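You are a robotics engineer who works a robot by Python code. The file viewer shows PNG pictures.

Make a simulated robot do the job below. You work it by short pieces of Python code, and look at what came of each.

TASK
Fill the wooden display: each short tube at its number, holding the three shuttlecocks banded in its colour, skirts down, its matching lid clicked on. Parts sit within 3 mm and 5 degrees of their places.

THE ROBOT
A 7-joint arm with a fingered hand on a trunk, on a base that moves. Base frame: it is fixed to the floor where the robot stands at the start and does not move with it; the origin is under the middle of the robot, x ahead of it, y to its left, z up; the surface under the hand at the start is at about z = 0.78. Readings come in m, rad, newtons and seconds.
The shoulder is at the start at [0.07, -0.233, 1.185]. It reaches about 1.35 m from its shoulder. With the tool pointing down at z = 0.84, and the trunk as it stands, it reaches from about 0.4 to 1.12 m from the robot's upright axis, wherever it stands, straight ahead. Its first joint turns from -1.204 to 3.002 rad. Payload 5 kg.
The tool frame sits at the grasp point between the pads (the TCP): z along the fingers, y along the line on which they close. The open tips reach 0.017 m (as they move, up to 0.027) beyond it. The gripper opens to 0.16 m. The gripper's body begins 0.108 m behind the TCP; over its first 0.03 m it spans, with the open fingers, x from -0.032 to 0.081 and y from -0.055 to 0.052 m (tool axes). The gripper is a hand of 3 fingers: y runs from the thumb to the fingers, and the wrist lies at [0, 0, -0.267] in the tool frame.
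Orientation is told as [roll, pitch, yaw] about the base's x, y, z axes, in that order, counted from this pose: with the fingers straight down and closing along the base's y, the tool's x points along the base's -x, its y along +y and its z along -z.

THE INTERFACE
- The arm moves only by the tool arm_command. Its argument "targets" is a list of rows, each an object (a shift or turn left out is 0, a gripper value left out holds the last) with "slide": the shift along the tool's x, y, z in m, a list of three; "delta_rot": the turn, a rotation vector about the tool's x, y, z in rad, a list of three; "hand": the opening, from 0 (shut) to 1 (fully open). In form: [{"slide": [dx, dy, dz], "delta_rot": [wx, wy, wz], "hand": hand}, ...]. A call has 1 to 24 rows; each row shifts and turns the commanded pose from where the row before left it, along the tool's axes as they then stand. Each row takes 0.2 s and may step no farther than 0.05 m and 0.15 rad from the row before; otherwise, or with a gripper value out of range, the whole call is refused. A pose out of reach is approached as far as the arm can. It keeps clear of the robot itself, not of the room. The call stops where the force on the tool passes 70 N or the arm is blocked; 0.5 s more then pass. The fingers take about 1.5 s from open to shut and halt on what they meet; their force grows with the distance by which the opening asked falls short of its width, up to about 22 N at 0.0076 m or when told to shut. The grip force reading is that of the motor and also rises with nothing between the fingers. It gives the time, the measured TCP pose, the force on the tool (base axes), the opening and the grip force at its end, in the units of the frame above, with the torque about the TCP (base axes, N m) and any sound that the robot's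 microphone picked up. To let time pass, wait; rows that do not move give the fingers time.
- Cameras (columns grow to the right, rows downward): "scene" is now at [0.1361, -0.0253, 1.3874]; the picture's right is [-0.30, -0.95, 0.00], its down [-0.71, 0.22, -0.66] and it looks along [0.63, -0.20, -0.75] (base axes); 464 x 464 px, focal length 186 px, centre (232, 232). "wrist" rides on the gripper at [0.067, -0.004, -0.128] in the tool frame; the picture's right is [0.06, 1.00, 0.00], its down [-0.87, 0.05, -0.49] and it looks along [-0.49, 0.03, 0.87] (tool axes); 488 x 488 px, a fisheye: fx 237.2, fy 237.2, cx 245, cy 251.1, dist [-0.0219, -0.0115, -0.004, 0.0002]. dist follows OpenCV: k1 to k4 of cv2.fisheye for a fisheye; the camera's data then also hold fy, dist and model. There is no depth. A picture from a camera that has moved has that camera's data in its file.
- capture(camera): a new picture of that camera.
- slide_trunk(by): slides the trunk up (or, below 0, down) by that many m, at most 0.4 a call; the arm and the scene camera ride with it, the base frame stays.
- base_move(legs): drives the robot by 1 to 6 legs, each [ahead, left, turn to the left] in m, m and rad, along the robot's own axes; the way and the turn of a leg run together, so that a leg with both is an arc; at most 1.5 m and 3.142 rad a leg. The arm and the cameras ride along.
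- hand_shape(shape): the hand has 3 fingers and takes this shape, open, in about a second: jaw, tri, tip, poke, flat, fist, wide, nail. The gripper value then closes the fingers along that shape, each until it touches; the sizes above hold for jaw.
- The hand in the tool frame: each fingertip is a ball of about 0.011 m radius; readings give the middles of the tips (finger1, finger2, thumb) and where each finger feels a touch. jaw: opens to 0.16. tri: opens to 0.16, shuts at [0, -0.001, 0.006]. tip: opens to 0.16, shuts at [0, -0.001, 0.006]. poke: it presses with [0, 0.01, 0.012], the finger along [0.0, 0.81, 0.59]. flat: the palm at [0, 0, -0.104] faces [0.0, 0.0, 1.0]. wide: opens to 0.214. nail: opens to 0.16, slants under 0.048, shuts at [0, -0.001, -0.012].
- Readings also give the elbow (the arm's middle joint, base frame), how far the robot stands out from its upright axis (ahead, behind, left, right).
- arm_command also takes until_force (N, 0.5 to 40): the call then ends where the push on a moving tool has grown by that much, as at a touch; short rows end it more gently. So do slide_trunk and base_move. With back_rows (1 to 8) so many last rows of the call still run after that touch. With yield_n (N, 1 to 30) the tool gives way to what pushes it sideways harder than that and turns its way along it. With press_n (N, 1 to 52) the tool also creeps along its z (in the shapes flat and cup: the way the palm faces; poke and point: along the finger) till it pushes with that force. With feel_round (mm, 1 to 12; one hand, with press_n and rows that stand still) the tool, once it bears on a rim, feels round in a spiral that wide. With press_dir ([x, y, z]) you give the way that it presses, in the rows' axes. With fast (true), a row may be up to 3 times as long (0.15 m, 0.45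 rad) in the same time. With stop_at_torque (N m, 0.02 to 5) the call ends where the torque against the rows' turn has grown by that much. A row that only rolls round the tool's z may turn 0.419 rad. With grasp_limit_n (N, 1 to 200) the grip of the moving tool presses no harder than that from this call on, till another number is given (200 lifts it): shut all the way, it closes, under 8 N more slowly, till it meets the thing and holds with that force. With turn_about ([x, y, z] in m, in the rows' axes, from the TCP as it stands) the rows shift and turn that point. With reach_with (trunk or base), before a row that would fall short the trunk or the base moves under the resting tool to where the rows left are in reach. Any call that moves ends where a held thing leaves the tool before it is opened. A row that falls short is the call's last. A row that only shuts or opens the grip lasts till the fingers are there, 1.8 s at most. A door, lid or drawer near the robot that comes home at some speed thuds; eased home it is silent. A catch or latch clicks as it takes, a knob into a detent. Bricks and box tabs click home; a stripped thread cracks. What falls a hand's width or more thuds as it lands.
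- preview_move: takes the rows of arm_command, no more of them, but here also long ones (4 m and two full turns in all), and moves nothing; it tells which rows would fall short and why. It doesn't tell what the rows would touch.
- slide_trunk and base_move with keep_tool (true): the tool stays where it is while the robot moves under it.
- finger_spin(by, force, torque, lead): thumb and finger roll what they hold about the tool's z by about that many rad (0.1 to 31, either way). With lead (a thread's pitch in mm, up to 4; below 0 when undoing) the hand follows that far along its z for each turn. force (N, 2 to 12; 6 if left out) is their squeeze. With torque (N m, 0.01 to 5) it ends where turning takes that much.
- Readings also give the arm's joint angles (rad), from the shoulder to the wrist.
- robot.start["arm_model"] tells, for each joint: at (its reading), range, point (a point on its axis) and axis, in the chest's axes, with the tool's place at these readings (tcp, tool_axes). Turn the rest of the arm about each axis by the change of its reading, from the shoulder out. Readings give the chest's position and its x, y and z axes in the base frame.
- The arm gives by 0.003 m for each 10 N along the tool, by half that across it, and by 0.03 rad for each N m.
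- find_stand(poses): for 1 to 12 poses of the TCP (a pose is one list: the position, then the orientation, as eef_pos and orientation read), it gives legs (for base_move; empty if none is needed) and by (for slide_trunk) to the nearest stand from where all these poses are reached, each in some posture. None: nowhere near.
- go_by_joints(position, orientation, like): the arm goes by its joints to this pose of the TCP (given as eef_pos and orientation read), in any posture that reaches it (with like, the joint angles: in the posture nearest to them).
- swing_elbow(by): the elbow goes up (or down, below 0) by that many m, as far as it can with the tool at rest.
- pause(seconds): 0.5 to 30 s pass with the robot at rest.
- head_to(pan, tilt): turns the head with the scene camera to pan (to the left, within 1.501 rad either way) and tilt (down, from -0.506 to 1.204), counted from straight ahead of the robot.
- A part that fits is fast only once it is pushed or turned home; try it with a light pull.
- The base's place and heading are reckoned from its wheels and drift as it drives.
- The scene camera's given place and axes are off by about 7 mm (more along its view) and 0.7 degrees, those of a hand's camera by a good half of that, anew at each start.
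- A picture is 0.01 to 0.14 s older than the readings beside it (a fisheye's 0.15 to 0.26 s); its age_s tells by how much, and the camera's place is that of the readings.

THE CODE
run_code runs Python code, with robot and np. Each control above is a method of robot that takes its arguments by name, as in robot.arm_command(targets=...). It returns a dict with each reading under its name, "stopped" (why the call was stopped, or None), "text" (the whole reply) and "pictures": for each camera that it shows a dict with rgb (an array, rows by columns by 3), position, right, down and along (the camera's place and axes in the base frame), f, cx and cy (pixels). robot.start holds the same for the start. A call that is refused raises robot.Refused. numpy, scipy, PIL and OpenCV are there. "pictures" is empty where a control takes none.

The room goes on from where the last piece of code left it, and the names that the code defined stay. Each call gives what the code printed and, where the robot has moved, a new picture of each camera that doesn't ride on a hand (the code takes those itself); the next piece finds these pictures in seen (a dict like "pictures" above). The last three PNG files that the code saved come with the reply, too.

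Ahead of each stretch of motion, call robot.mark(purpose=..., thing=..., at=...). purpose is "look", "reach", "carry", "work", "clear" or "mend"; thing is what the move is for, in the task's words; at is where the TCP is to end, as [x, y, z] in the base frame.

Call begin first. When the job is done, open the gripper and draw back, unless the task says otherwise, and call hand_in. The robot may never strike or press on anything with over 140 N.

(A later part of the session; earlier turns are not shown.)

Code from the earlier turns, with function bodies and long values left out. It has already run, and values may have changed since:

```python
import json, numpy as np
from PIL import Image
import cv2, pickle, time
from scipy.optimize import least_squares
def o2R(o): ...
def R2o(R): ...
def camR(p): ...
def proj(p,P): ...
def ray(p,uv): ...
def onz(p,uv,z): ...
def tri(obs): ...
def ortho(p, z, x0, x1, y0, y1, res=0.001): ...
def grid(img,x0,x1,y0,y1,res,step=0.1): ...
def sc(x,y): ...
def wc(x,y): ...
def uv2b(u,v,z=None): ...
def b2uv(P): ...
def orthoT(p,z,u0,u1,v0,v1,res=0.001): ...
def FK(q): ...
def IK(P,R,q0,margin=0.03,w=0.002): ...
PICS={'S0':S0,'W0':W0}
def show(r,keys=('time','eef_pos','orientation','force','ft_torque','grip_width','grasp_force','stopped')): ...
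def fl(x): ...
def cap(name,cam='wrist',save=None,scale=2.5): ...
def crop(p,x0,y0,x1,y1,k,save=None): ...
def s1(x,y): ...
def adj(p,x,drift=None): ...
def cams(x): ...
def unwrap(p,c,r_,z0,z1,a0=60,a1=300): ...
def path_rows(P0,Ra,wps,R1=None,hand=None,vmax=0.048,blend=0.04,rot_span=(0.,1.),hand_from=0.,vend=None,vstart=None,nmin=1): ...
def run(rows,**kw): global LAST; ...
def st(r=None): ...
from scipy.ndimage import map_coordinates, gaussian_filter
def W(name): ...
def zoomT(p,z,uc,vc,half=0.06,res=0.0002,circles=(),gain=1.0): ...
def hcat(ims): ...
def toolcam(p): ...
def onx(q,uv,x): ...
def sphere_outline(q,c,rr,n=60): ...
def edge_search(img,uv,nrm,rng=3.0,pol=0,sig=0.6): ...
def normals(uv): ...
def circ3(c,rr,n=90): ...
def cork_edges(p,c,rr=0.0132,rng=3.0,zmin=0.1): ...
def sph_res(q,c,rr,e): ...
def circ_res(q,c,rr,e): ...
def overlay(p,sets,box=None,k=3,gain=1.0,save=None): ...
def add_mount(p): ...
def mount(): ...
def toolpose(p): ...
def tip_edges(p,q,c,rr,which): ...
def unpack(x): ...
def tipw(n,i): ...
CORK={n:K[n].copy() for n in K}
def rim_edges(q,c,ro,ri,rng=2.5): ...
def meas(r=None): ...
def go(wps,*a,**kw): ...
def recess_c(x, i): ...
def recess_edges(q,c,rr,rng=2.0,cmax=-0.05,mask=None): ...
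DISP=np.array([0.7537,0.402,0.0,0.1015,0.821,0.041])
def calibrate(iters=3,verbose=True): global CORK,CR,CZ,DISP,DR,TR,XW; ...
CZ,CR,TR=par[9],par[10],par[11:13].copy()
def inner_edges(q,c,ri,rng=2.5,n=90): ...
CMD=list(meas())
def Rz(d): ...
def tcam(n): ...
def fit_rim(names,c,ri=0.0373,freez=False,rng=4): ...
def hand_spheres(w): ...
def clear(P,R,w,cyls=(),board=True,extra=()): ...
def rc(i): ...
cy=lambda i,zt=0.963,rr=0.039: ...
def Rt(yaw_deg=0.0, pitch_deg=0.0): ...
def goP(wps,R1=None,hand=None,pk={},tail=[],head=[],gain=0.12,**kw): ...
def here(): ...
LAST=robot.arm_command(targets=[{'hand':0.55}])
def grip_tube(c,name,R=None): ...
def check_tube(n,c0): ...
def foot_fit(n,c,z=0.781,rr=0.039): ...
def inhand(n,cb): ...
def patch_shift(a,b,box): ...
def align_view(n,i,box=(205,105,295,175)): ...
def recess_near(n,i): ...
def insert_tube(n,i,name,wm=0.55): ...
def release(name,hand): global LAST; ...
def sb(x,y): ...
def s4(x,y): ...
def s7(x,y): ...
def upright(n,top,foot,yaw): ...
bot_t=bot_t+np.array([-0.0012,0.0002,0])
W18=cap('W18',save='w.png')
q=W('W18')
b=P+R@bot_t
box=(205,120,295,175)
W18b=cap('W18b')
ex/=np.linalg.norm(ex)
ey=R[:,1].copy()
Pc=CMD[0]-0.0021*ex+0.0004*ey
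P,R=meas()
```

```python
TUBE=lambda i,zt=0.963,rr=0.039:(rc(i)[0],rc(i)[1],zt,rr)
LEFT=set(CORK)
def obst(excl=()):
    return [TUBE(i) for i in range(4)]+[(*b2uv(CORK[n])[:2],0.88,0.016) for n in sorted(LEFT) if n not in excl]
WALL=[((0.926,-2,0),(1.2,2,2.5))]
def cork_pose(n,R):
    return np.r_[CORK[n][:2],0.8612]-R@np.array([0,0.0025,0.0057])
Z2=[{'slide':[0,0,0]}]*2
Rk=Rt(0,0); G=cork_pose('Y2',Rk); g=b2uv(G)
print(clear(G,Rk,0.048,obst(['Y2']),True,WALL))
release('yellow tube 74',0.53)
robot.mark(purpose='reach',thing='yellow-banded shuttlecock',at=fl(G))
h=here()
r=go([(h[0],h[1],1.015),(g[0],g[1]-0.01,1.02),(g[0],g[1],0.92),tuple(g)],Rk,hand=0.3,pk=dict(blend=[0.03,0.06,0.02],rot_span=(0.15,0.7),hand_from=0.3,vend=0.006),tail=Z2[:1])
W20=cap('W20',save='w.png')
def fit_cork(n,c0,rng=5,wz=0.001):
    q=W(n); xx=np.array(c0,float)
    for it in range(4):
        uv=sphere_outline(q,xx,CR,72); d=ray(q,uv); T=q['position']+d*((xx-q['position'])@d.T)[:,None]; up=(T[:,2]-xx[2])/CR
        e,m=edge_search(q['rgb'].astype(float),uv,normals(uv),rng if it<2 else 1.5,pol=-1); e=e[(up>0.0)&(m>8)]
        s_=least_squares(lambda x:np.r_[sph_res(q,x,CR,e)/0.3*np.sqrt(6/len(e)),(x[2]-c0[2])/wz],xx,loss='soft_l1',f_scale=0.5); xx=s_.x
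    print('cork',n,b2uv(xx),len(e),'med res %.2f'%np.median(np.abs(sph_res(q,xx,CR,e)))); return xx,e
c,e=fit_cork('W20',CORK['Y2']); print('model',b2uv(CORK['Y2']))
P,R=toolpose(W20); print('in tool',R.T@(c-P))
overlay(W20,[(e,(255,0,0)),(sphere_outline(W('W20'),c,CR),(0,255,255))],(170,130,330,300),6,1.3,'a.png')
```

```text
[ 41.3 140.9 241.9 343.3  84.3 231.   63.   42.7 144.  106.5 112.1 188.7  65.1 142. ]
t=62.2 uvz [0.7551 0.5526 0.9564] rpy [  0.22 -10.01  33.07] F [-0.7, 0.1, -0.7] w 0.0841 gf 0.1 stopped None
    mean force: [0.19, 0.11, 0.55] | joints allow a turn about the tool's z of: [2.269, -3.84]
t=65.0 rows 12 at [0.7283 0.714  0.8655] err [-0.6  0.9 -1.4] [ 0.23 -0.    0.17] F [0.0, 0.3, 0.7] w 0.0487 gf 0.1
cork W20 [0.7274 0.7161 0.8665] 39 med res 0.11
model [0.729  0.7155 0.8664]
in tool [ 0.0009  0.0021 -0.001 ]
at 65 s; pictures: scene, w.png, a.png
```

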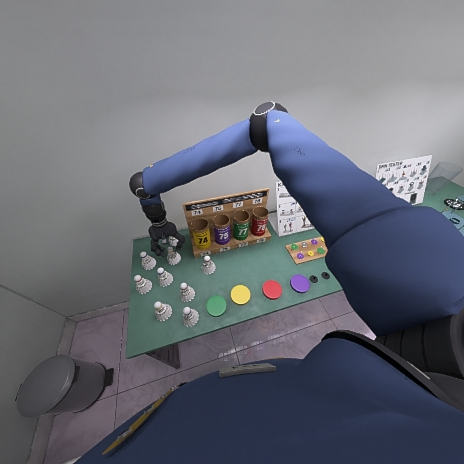

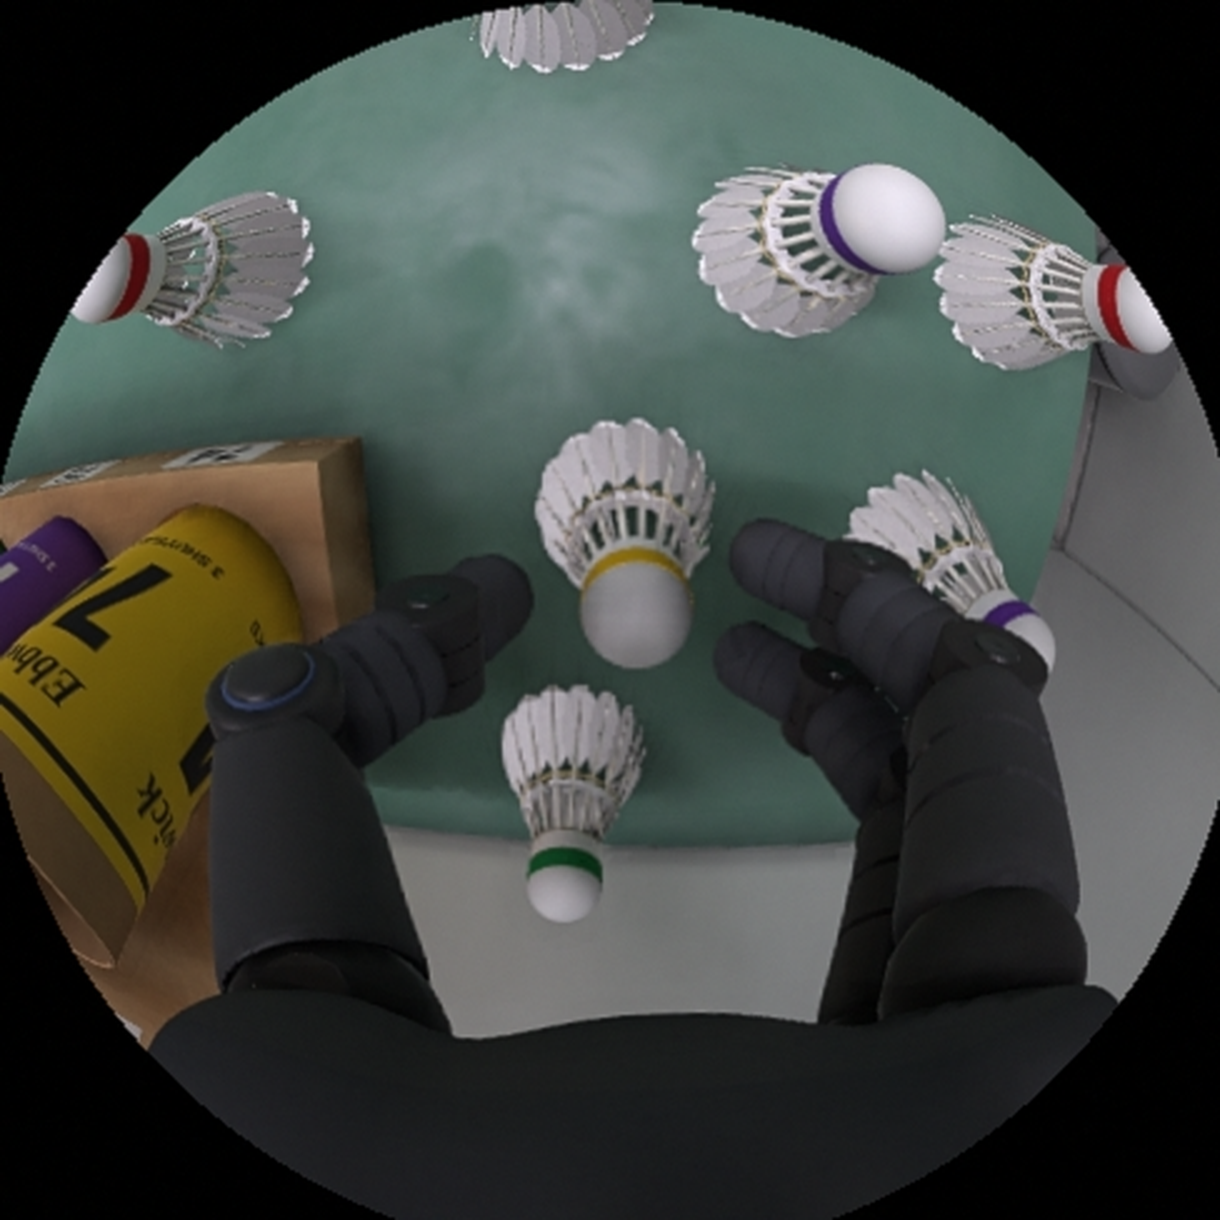

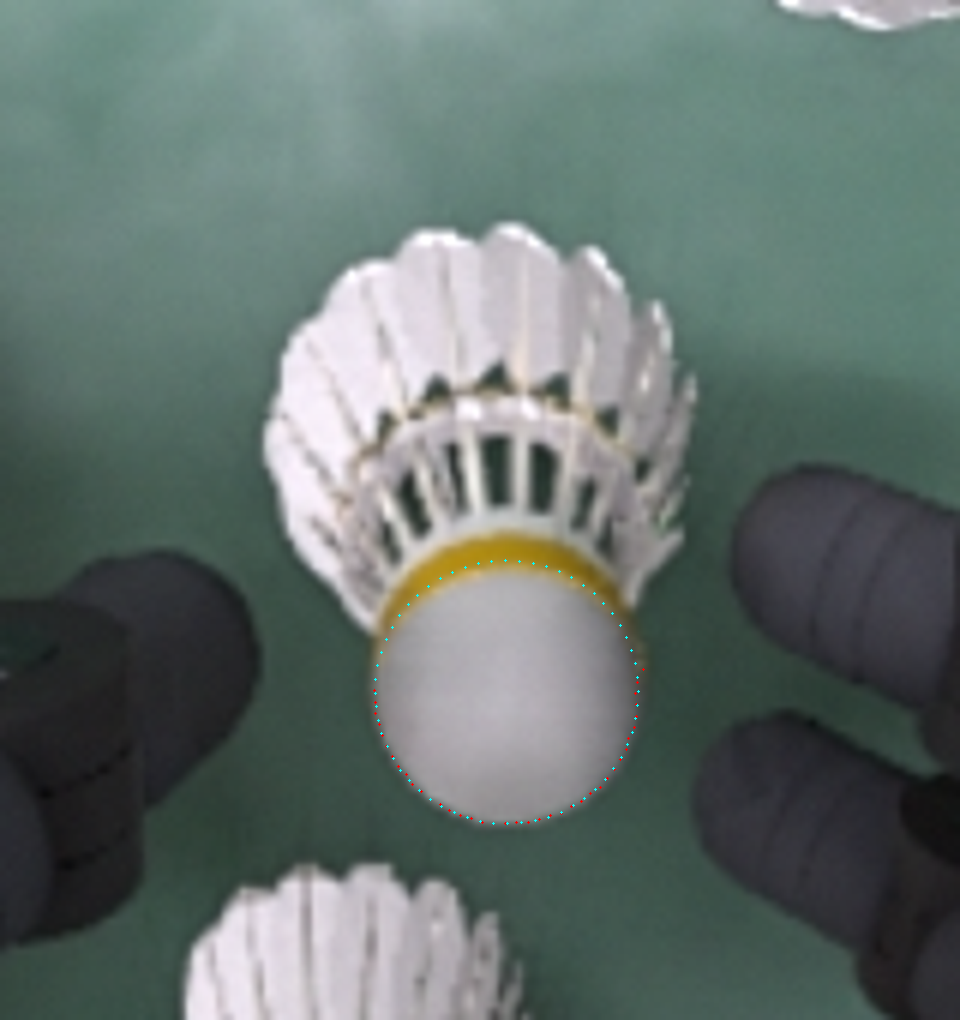

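```python
LAST=robot.arm_command(targets=[{'hand':0.0}],grasp_limit_n=5); st()
W21=cap('W21')
c2,e=fit_cork('W21',c); P,R=toolpose(W21); print('in tool',R.T@(c2-P)); print(LAST['fingertips'])
q=W('W21')
hcat([overlay(W20,[(proj(W('W20'),circ3(np.r_[c[:2],0.783],0.033)),(255,0,0))],(185,150,320,290),6,1.3),overlay(W21,[(proj(q,circ3(np.r_[c2[:2],0.783],0.033)),(255,0,0)),(sphere_outline(q,c2,CR),(0,255,255))],(185,150,320,290),6,1.3)]).save('a.png')
```

```text
t=66.8 uvz [0.7281 0.7139 0.8657] rpy [0.23 0.08 0.19] F [0.3, 0.5, 0.7] w 0.0184 gf 5.2 stopped None
    mean force: [-0.01, -0.06, -0.11] | touch: [[0.0105, 0.0133, 0.0058], [-0.0096, 0.0128, 0.006], [-0.0003, -0.011, 0.0055]] | joints allow a turn about the tool's z of: [1.571, -4.712]
cork W21 [0.729  0.7173 0.8666] 40 med res 0.20
in tool [-0.0009  0.0034 -0.0009]
[[0.0152, 0.0201, 0.0065], [-0.0151, 0.0202, 0.006], [0.0001, -0.0213, 0.0052]]
at 67 s; pictures: scene, a.png
```

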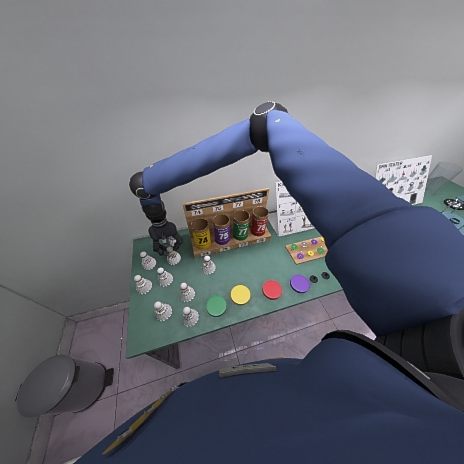

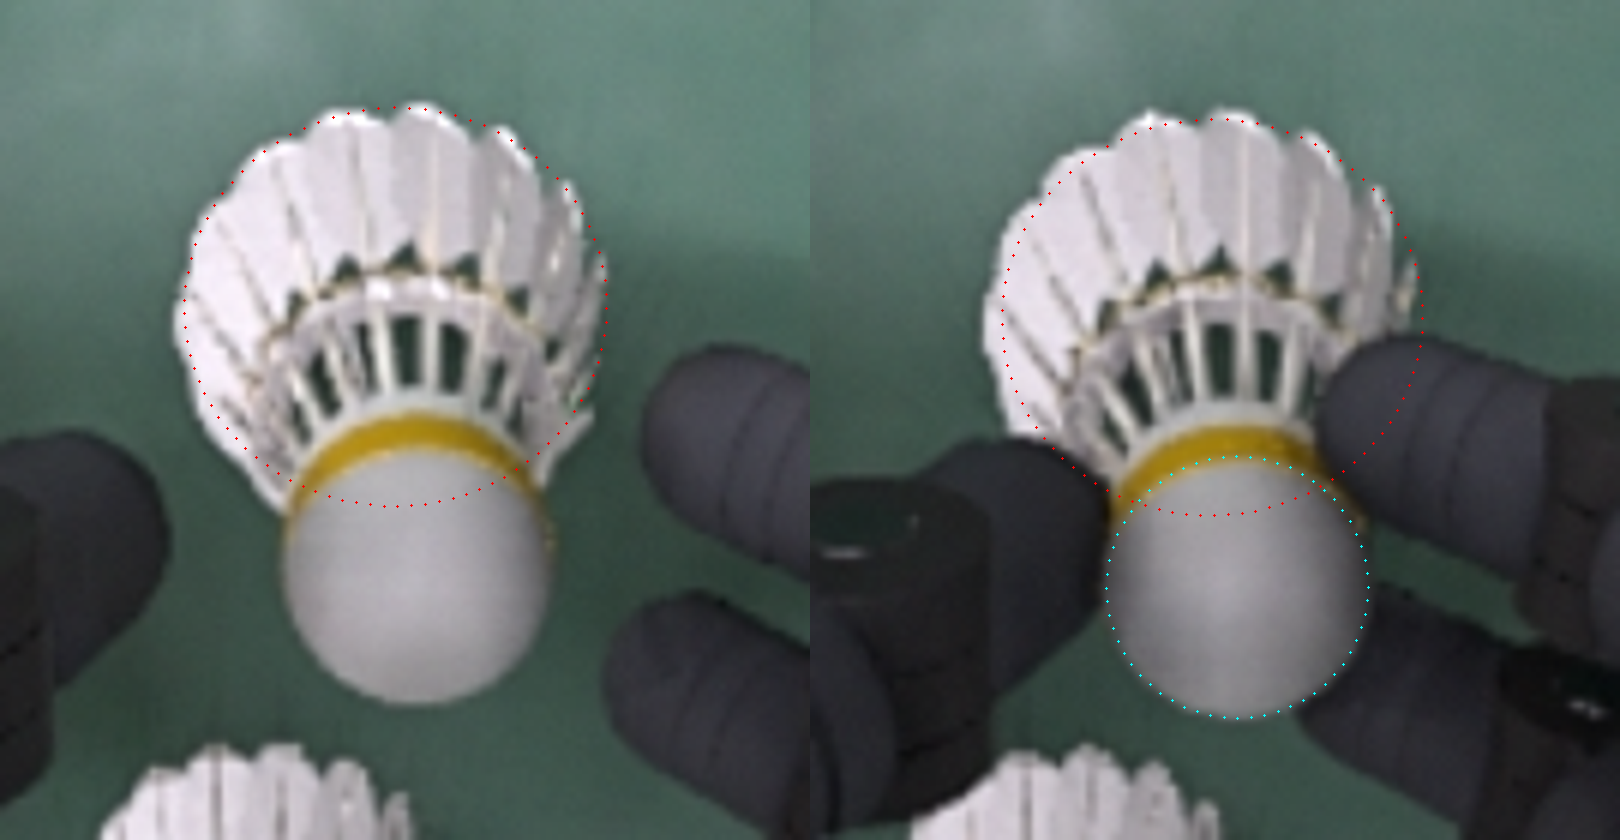

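```python
def skirt_fit(n,c0,rr=0.033,rng=5):
    q=W(n); xx=np.array(c0,float); img=q['rgb'].astype(float).min(-1)[...,None]
    toc=q['position'][:2]-xx[:2]; toc/=np.linalg.norm(toc); t=np.linspace(0,2*np.pi,180,endpoint=False); cs=np.cos(t)*toc[0]+np.sin(t)*toc[1]
    for it in range(3):
        uv=proj(q,circ3(xx,rr,180)); e,m=edge_search(img,uv,normals(uv),rng if it==0 else 3,pol=-1); e=e[(cs>0.1)&(m>10)]
        s_=least_squares(lambda x:circ_res(q,np.r_[x,xx[2]],rr,e),xx[:2],loss='soft_l1',f_scale=0.7); xx[:2]=s_.x
    return xx,e
sk0,e=skirt_fit('W20',np.r_[c[:2],0.783]); P0_,R0_=toolpose(W20); SKB=R0_.T@(sk0-np.r_[c[:2],0.783]); print('bias',SKB)
def skirt_in_tool(n,guess=np.array([-0.0009,0.0034,0.0827])):
    P,R=toolpose(PICS[n]); s_,e=skirt_fit(n,P+R@guess); return R.T@(s_-P)-SKB,e
skt,e=skirt_in_tool('W21'); print('skirt in tool',skt)
LEFT.discard('Y2')
MOUTH=[np.r_[recess_c(DISP,i)[:2],0.963] for i in range(4)]
for i,ns in ((1,['W7','W15','W18','W19']),(2,['W11','W15','W18'])):
    for n in ns: fit_rim([n],MOUTH[i])
CK_T=np.array([-0.0009,0.0034,0.0])
ax=0.5*(skt+CK_T); ax[2]=0
Hh=np.r_[MOUTH[0][:2],1.062]-Rk@ax; hu=b2uv(Hh); h=here()
robot.mark(purpose='carry',thing='yellow-banded shuttlecock',at=fl(np.r_[Hh[:2],0.978]))
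r=go([(h[0],h[1],1.085),(hu[0],hu[1],1.085),tuple(hu)],Rk,pk=dict(blend=[0.07,0.02],vend=0.008),tail=Z2[:1])
W22=cap('W22',save='w.png')
sk2,e=skirt_in_tool('W22'); print('skirt in tool',sk2)
m=fit_rim(['W22'],MOUTH[0]); P,R=toolpose(W22); print('skirt',b2uv(P+R@sk2))
q=W('W22'); overlay(W22,[(e,(255,0,0)),(proj(q,circ3(m,0.0373)),(0,255,255))],(185,130,320,290),7,1.2,'a.png')
```

```text
bias [-0.0002 -0.0006 -0.    ]
skirt in tool [-0.0001  0.0015  0.0827]
rim ['W7'] [0.7547 0.4516 0.963 ] [90] med res 0.32
rim ['W15'] [0.7526 0.452  0.963 ] [90] med res 0.20
rim ['W18'] [0.7552 0.4536 0.963 ] [88] med res 0.59
rim ['W19'] [0.7559 0.4528 0.963 ] [50] med res 0.49
rim ['W11'] [0.7523 0.3511 0.963 ] [78] med res 0.20
rim ['W15'] [0.7529 0.3502 0.963 ] [90] med res 0.10
rim ['W18'] [0.7558 0.3521 0.963 ] [27] med res 0.11
t=69.6 rows 12 at [0.7554 0.5523 1.0597] err [-0.4  0.1 -2.3] [ 0.4  -0.04  0.2 ] F [1.3, -0.2, -0.3] w 0.0182 gf 5.3
    touch: [[0.0091, 0.0125, 0.0049], [-0.01, 0.0136, 0.0057], [-0.0009, -0.0114, 0.005]]
skirt in tool [-0.0002  0.0007  0.0827]
rim ['W22'] [0.7557 0.5551 0.963 ] [52] med res 0.20
skirt [0.7554 0.5535 0.977 ]
at 70 s; pictures: scene, w.png, a.png
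```

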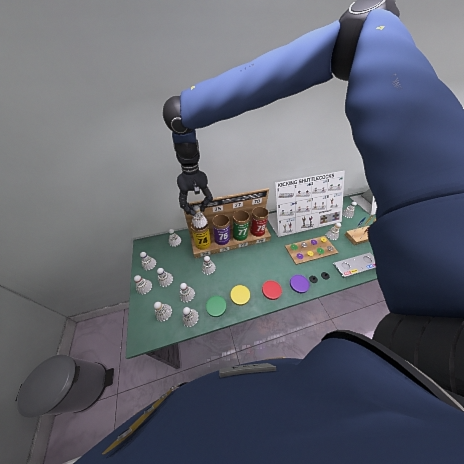

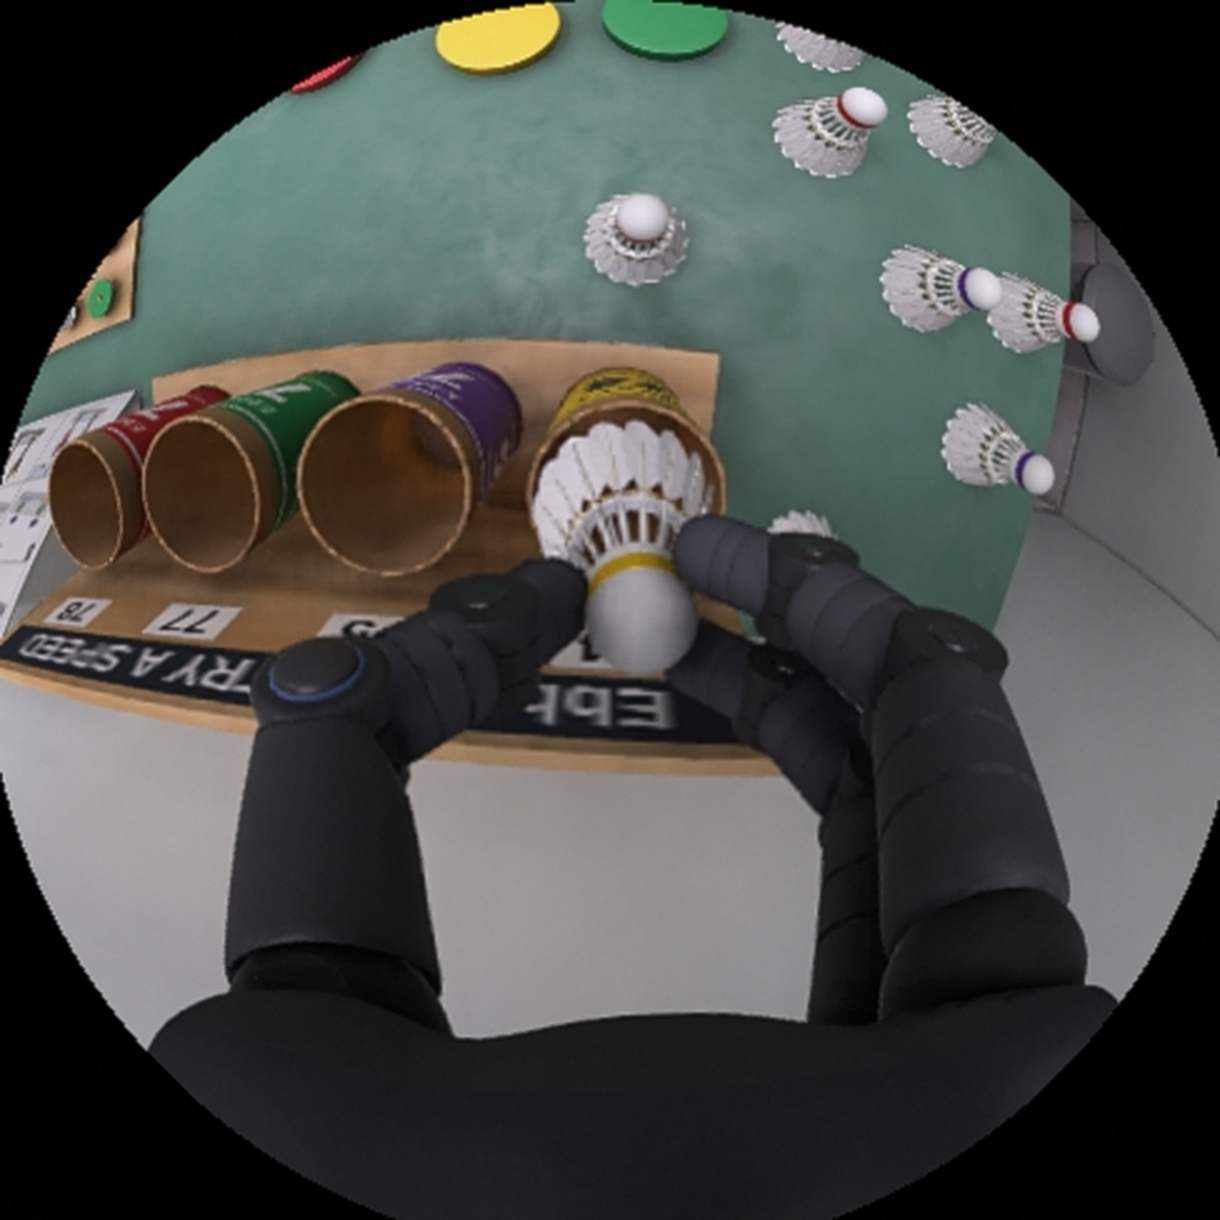

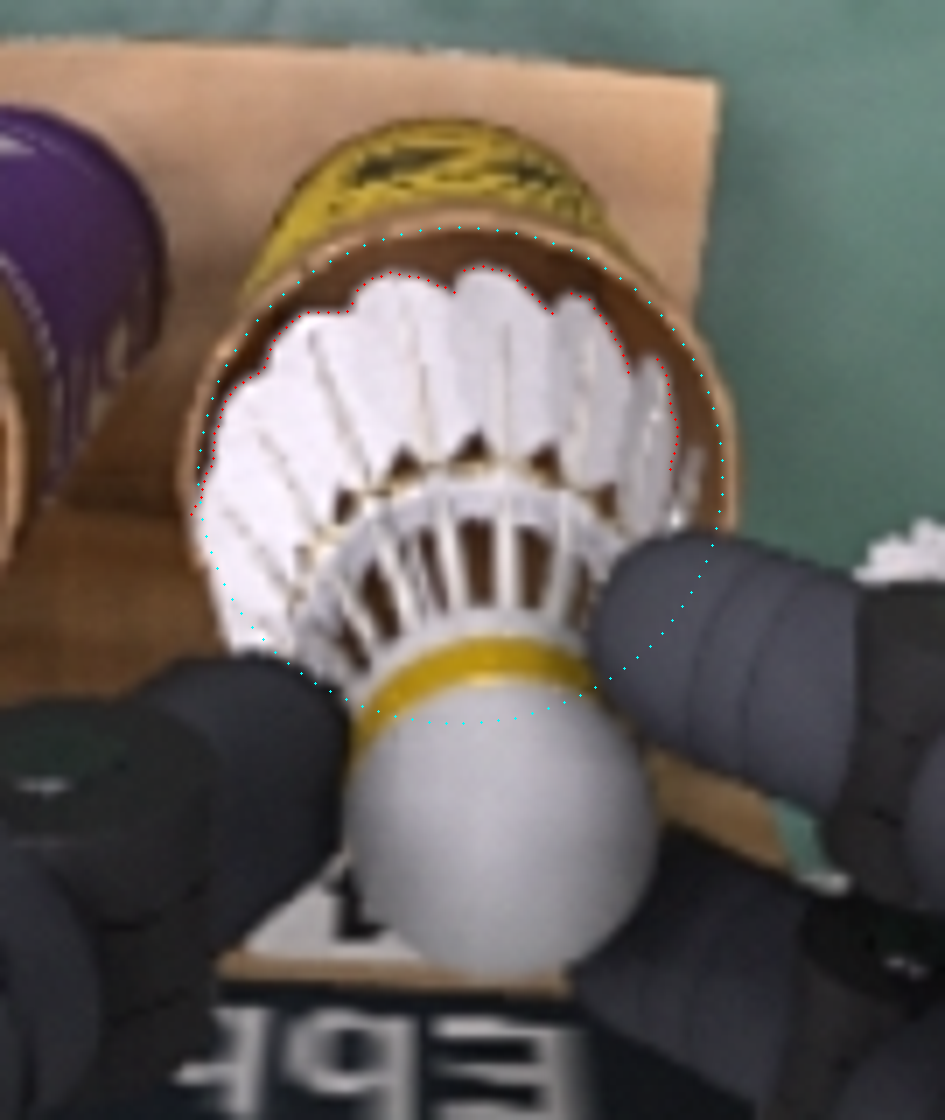

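```python
for i in (1,2,3): MOUTH[i]=0.5*(MOUTH[i]+fit_rim(['W22'],MOUTH[i]))
MOUTH[0]=0.5*(MOUTH[0]+m)
Pc=CMD[0]+uv2b(0.0002,0.0012,0)
r=goP([Pc-[0,0,0.008],np.r_[Pc[:2],0.980]],CMD[1],pk=dict(vmax=0.02,vstart=0.008,vend=0.005,blend=0.003))
W23=cap('W23')
robot.mark(purpose='clear',thing='yellow-banded shuttlecock',at=fl(CMD[0]+[0,0,0.03]))
LAST=robot.arm_command(targets=[{'hand':0.18}]); st()
W24=cap('W24')
hcat([overlay(W23,[],(160,130,340,330),4,1.3),overlay(W24,[],(160,130,340,330),4,1.3)]).save('a.png')
```

```text
rim ['W22'] [0.7542 0.4524 0.963 ] [90] med res 0.10
rim ['W22'] [0.7543 0.3508 0.963 ] [90] med res 0.10
rim ['W22'] [0.7535 0.2498 0.963 ] [89] med res 0.10
t=71.4 rows 7 at [0.7561 0.553  0.9767] err [ 0.2 -0.5 -3.3] [ 0.17 -0.07  0.2 ] F [0.3, -0.5, 0.3] w 0.0182 gf 4.8
    touch: [[0.0096, 0.0128, 0.0065], [-0.0106, 0.013, 0.0054], [0.0001, -0.0112, 0.0055]]
t=72.3 uvz [0.7561 0.5531 0.977 ] rpy [ 0.24 -0.01  0.23] F [-0.8, -0.9, 0.1] w 0.0267 gf 0.0 stopped None
    mean force: [-0.12, -0.08, -0.1] | joints allow a turn about the tool's z of: [1.745, -4.538] | heard: thud
at 72 s; pictures: scene, a.png
```

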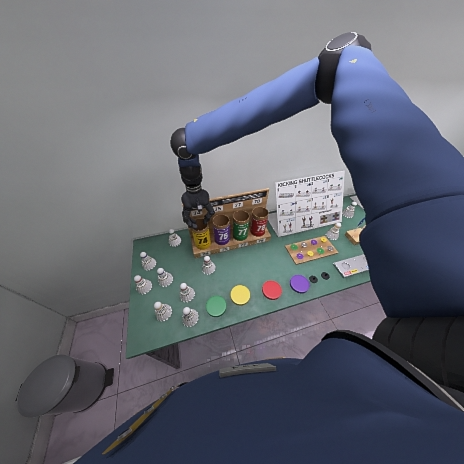

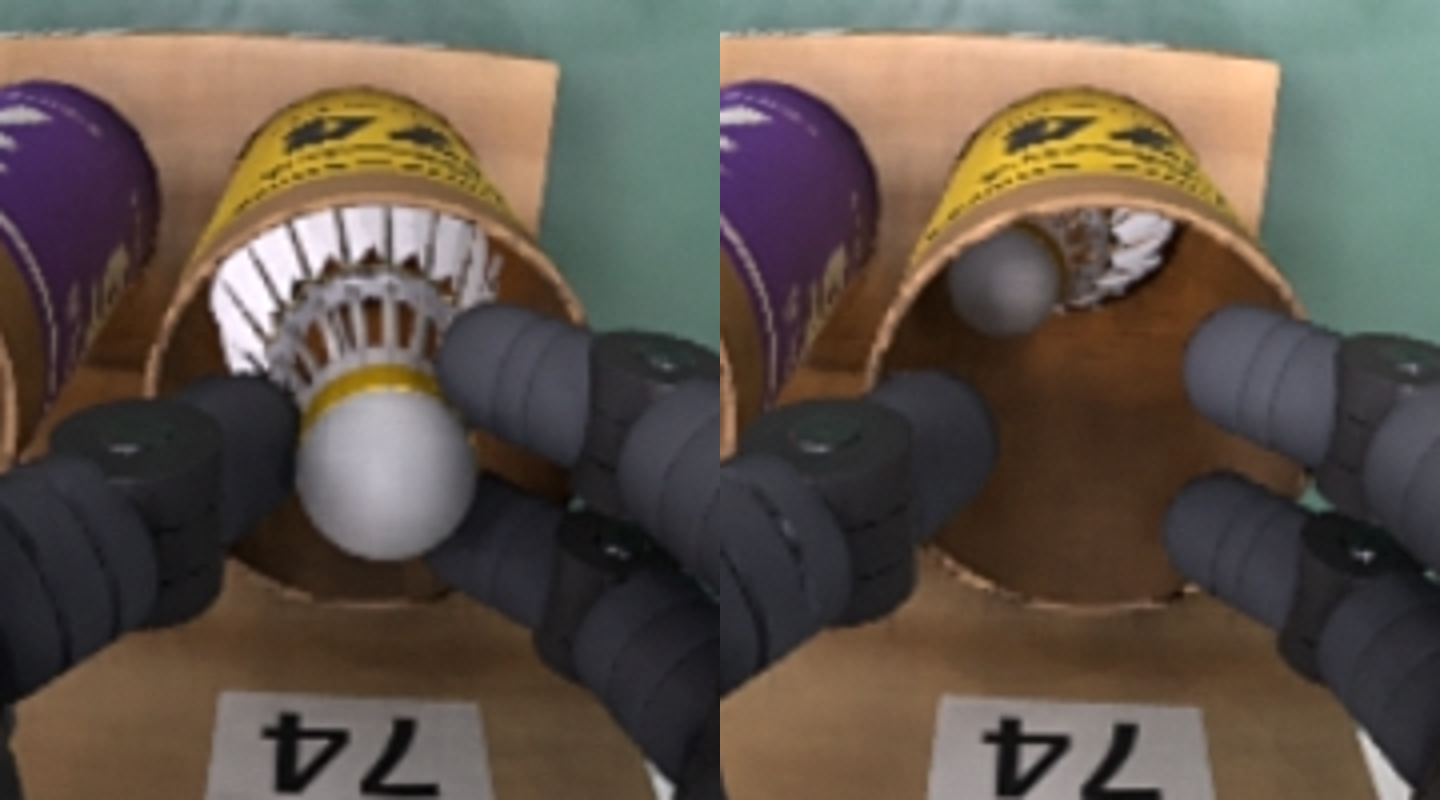

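```python
time.sleep(1.0)
rr_=robot.capture(camera='wrist'); print(rr_['text'],rr_['taken'])
W25=cap('W25')
q=W('W25'); c=np.r_[MOUTH[0][:2],0.793+0.0853]
overlay(W25,[(sphere_outline(q,c,CR),(0,255,255))],(180,150,310,260),10,1.8,'a.png')
```

```text
taken
at 73 s; pictures: a.png
```

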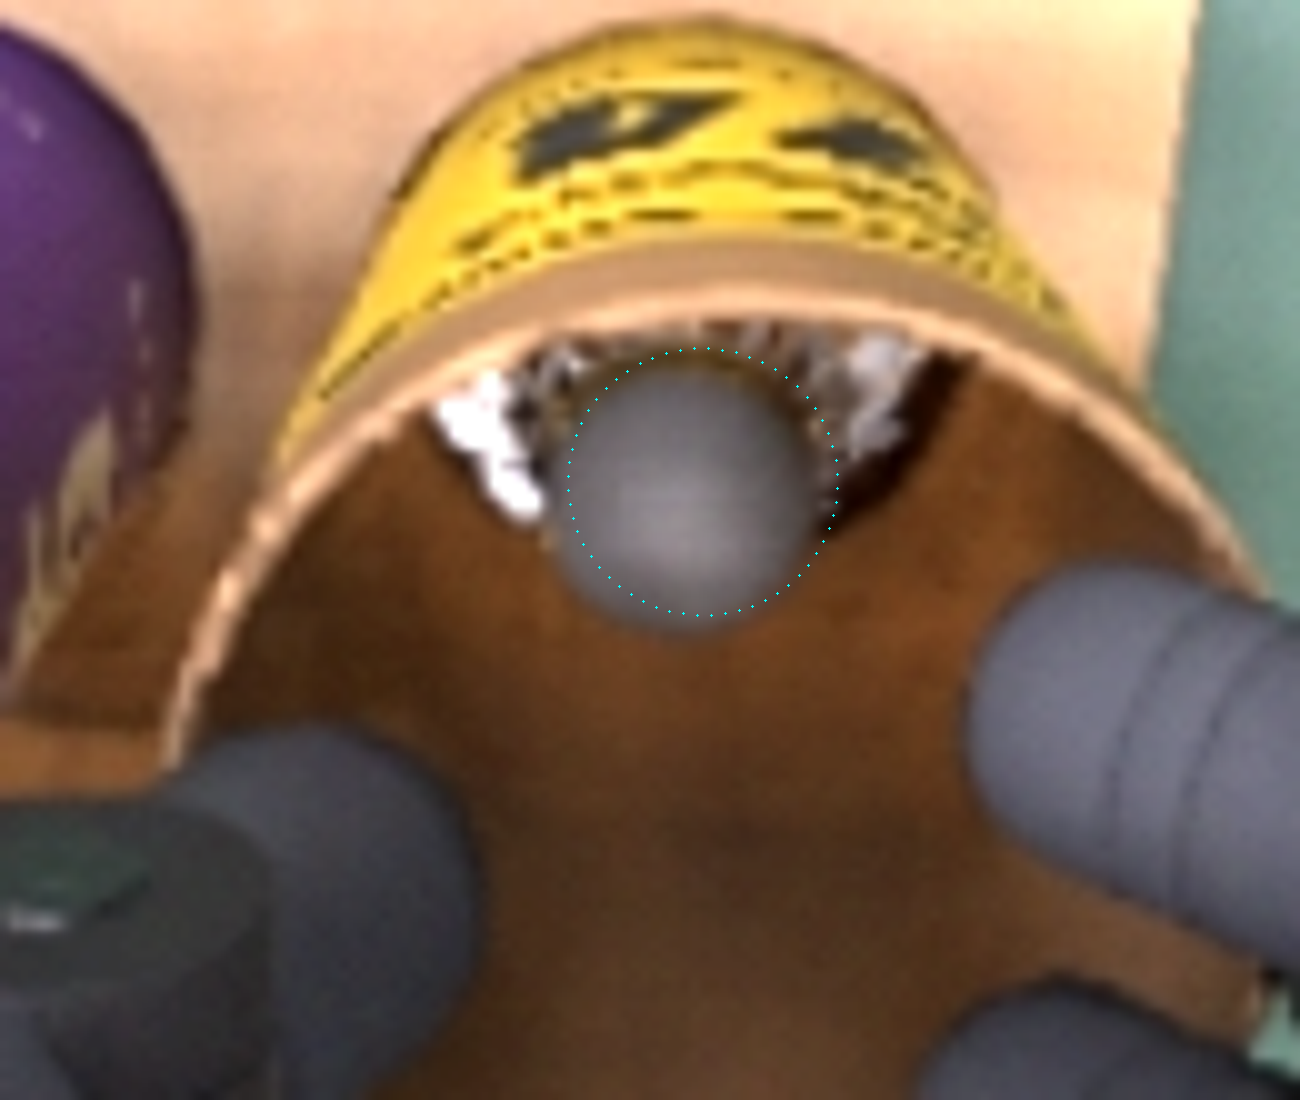

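```python
def fit_cork2(n,c0,rng=5,wz=0.003,upmin=-0.15):
    q=W(n); xx=np.array(c0,float); img=q['rgb'].astype(float)[...,2:3]
    for it in range(5):
        uv=sphere_outline(q,xx,CR,72); d=ray(q,uv); T=q['position']+d*((xx-q['position'])@d.T)[:,None]; up=(T[:,2]-xx[2])/CR
        e,m=edge_search(img,uv,normals(uv),rng if it<3 else 1.5,pol=-1); e=e[(up>upmin)&(m>2.5)]
        s_=least_squares(lambda x:np.r_[sph_res(q,x,CR,e)/0.3*np.sqrt(6/len(e)),(x[2]-c0[2])/wz],xx,loss='soft_l1',f_scale=0.5); xx=s_.x
    return xx,e
def mouth_fit(n,c0,zc=0.963):
    q=W(n); xx=np.array(c0,float); rgb=q['rgb'].astype(float)
    # ridge of the bright rim top
    for it in range(3):
        uv=proj(q,circ3(xx,0.0382,120)); nr=normals(uv); s=np.arange(-4,4.01,0.1); Pp=uv[:,None]+s[None,:,None]*nr[:,None]
        img=rgb[...,0]*1.5-rgb[...,2]*0.9
        f_=lambda o:map_coordinates(img,[Pp[...,1]+o*nr[:,1:2],Pp[...,0]+o*nr[:,0:1]],order=3,mode='nearest')
        m=f_(0)-np.maximum(f_(-2.5),f_(2.5))*0.5-0.25*(f_(-2.5)+f_(2.5)); k=m.argmax(1); mm=m.max(1); e=(uv+s[k][:,None]*nr)[(mm>12)&(k>0)&(k<len(s)-1)]
        s_=least_squares(lambda x:np.r_[circ_res(q,x,0.0382,e)*np.sqrt(8/len(e))/0.3,(x[2]-zc)/0.002],xx,loss='soft_l1',f_scale=0.3); xx=s_.x
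    return xx,e
m,em=mouth_fit('W25',MOUTH[0]); print('mouth',b2uv(m),len(em))
for wz in(0.01,0.0003):
    c,e=fit_cork2('W25',np.r_[m[:2],m[2]-0.085],wz=wz); print('cork',b2uv(c),'off mm',b2uv(c-m)*1000,len(e))
overlay(W25,[(e,(255,0,0)),(em,(0,255,0)),(sphere_outline(W('W25'),c,CR),(0,255,255))],(180,150,320,300),8,1.8,'a.png')
```

```text
mouth [0.7556 0.5554 0.965 ] 66
cork [0.7609 0.5525 0.8697] off mm [  5.3541  -2.9088 -95.2477] 49
cork [0.7571 0.5519 0.8799] off mm [  1.4943  -3.5673 -85.0501] 47
at 73 s; pictures: a.png
```

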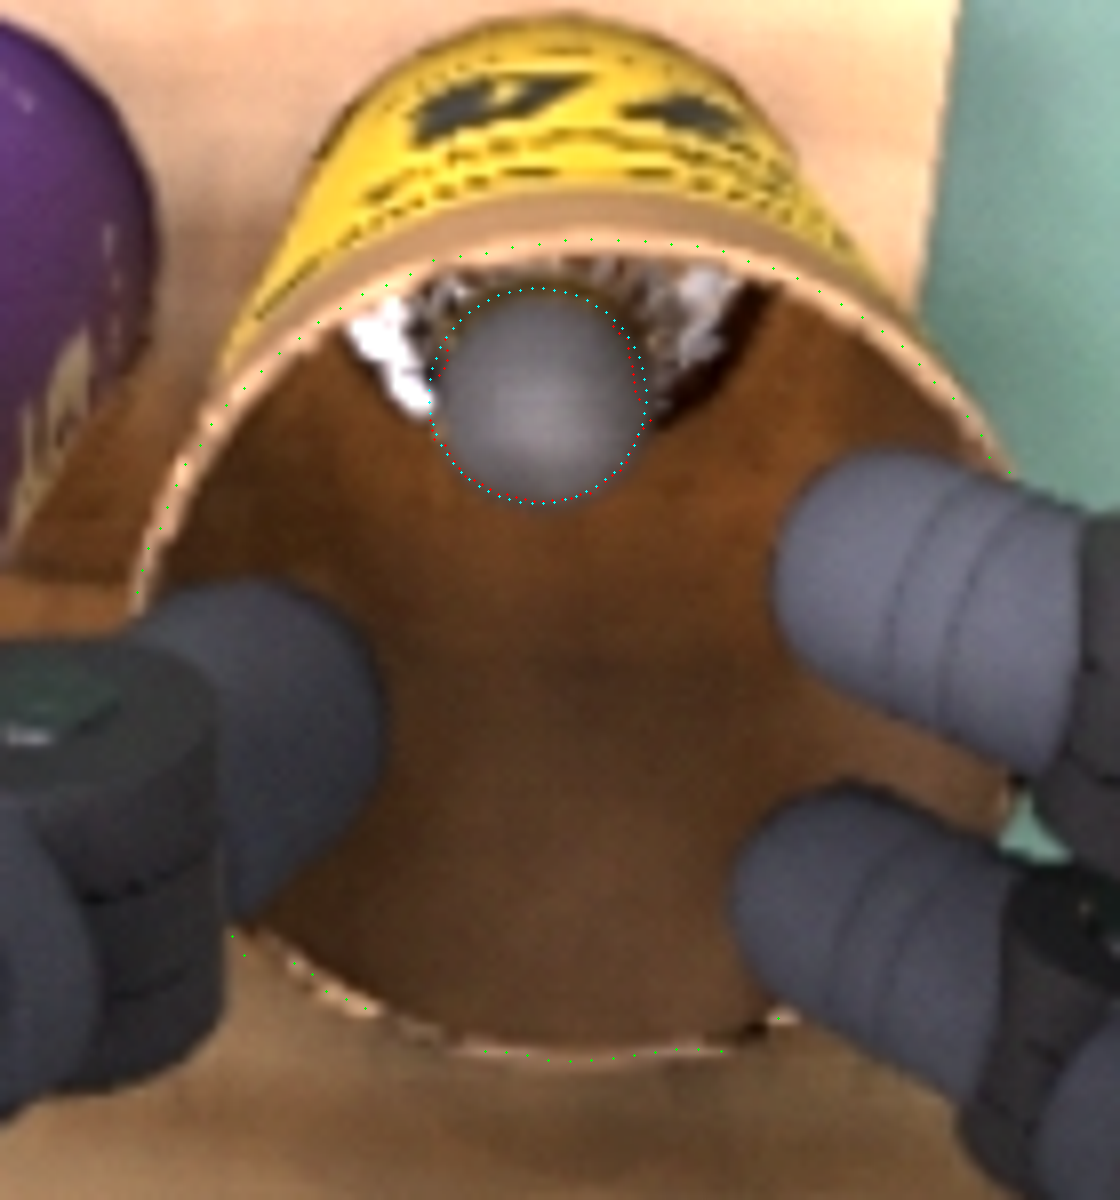

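```python
mu=b2uv(m); cu=b2uv(fit_cork('W20',CORK['Y2'])[0])
a=zoomT(W('W25'),0.796,mu[0],mu[1],0.05,0.00015,[(mu[0],mu[1],0.0373)],gain=2.2)
b=zoomT(W('W20'),0.784,cu[0],cu[1],0.05,0.00015,[(cu[0],cu[1],0.0335),(cu[0],cu[1],0.0373)],gain=1.2)
p3=b2uv(fit_cork('W3',CORK['P3'])[0])
c_=zoomT(W('W3'),0.784,p3[0],p3[1],0.05,0.00015,[(p3[0],p3[1],0.0335),(p3[0],p3[1],0.0373)],gain=1.5)
hcat([a,b,c_]).save('a.png')
```

```text
cork W20 [0.7274 0.7161 0.8665] 39 med res 0.11
cork W3 [0.7355 0.8364 0.8661] 39 med res 0.11
at 73 s; pictures: none, as the robot has not moved
```

View /workdir/runs/start0/a.png

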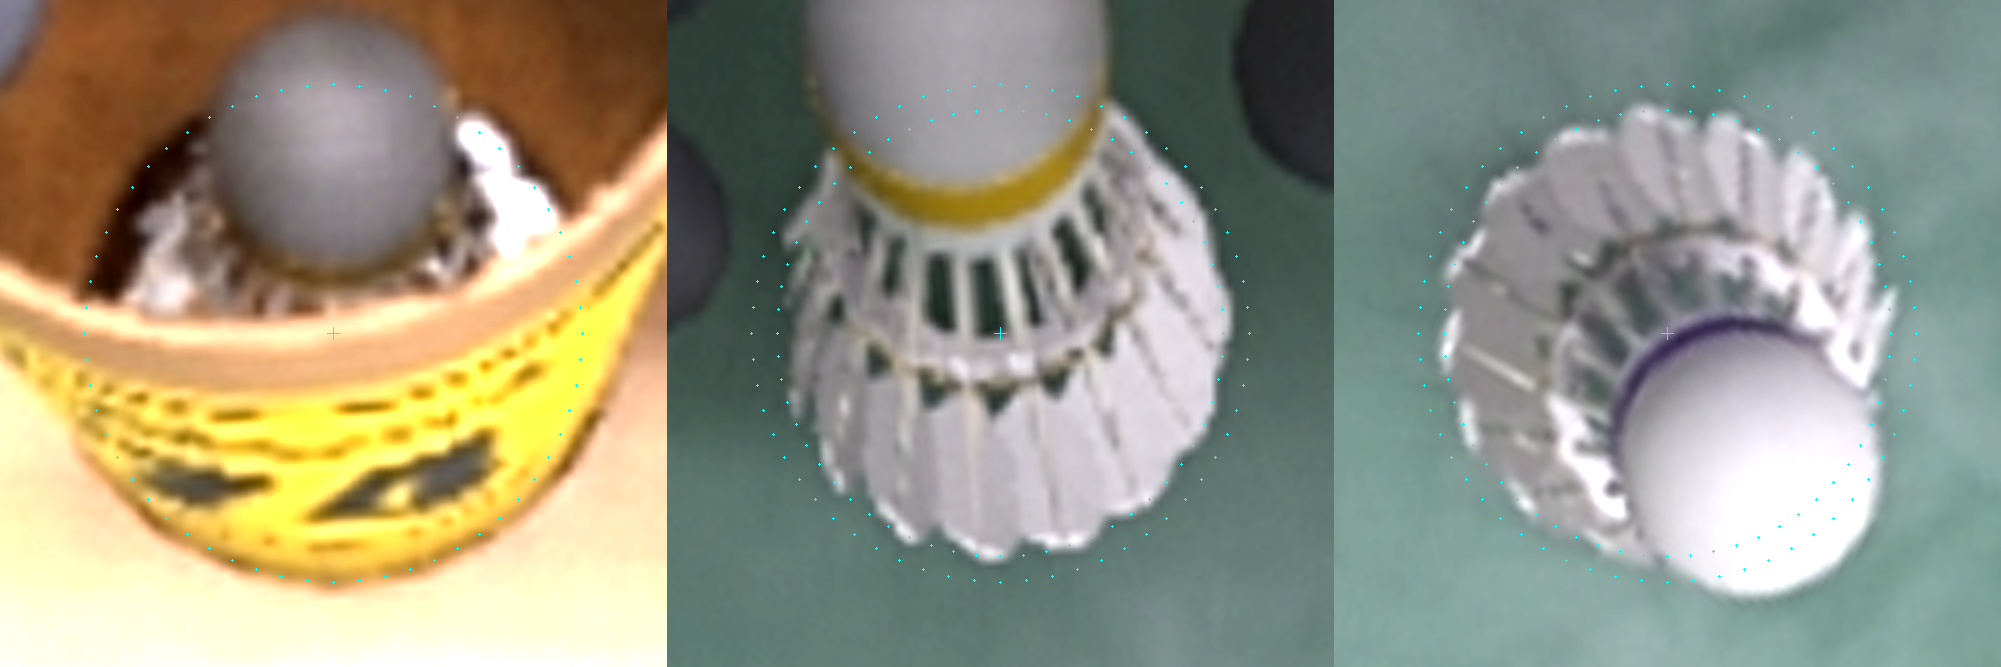

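```python
CK_T=np.array([-0.0008,0.0032,0.0])
NP=[25]
def nxt(save=None):
    NP[0]+=1; n='W%d'%NP[0]; cap(n,save=save); return n
def cork_pose(n,R):
    return np.r_[CORK[n][:2],0.8615]-R@(CK_T+[0,0,0.0057])
def reach_cork(n,name,Rk,via=None,zt=1.012,rot_span=(0.15,0.75),hand=0.28):
    G=cork_pose(n,Rk); g=b2uv(G); h=here()
    cl=clear(G,Rk,hand*0.16,obst([n]),True,WALL); print('min clearance',cl.min()); assert cl.min()>6
    robot.mark(purpose='reach',thing=name,at=fl(G))
    d=(g-h)[:2]; d/=np.linalg.norm(d)
    wp=[(h[0],h[1],zt)]+(via or [])+[(g[0],g[1],0.965),tuple(g)]
    return go(wp,Rk,hand=hand,pk=dict(blend=[0.028]+[0.08]*len(via or [])+[0.06],rot_span=rot_span,hand_from=0.15,vend=0.006),tail=Z2[:1])
def grip_cork(n):
    global LAST
    a=nxt(); c,e=fit_cork(a,CORK[n]); P,R=toolpose(PICS[a]); ct=R.T@(c-P); d=R@(ct-CK_T); d[2]=0; print('cork in tool',ct*1000)
    assert np.linalg.norm(d)<0.007 and len(e)>20
    rows=[{'hand':0.0}]
    if np.linalg.norm(d)>0.001:
        rows=[{'slide':fl(CMD[1].T@d),'hand':0.2}]+rows; CMD[0]=CMD[0]+d
    LAST=robot.arm_command(targets=rows,grasp_limit_n=4); st()
    assert 0.016<LAST['grip_width']<0.022 and LAST['grasp_force']>3
    b=nxt(); sk,e=skirt_in_tool(b); c2,_=fit_cork(b,c); P,R=toolpose(PICS[b]); ct=R.T@(c2-P); print('held: cork',ct*1000,'skirt',sk*1000)
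    LEFT.discard(n)
    hcat([overlay(PICS[a],[],(150,130,350,330),3,1.3),overlay(PICS[b],[(e,(255,0,0))],(150,130,350,330),3,1.3)]).save('a.png')
    return ct,sk
reach_cork('Y1','yellow-banded shuttlecock',Rt(0,0))
ct,sk=grip_cork('Y1')
```

```text
min clearance 44.5
t=75.8 rows 14 at [0.4741 0.779  0.8669] err [ 0.8 -0.2 -0.3] [ 0.08 -0.01  0.22] F [0.0, 0.3, 0.1] w 0.0425 gf 0.0
cork W26 [0.4739 0.7838 0.8648] 38 med res 0.25
cork in tool [0.1138 4.8528 2.1013]
t=77.3 uvz [0.4736 0.7786 0.8657] rpy [ 0.07 -0.03  0.2 ] F [-0.2, -0.4, 0.5] w 0.017 gf 4.1 stopped None
    touch: [[0.008, 0.0143, 0.0073], [-0.0094, 0.0145, 0.0068], [0.0005, -0.0112, 0.0051]] | joints allow a turn about the tool's z of: [1.047, -5.236]
cork W27 [0.4726 0.781  0.8672] 32 med res 0.20
held: cork [ 1.0166  2.405  -1.4534] skirt [ 0.5682  2.7505 82.7005]
at 77 s; pictures: scene, a.png
```

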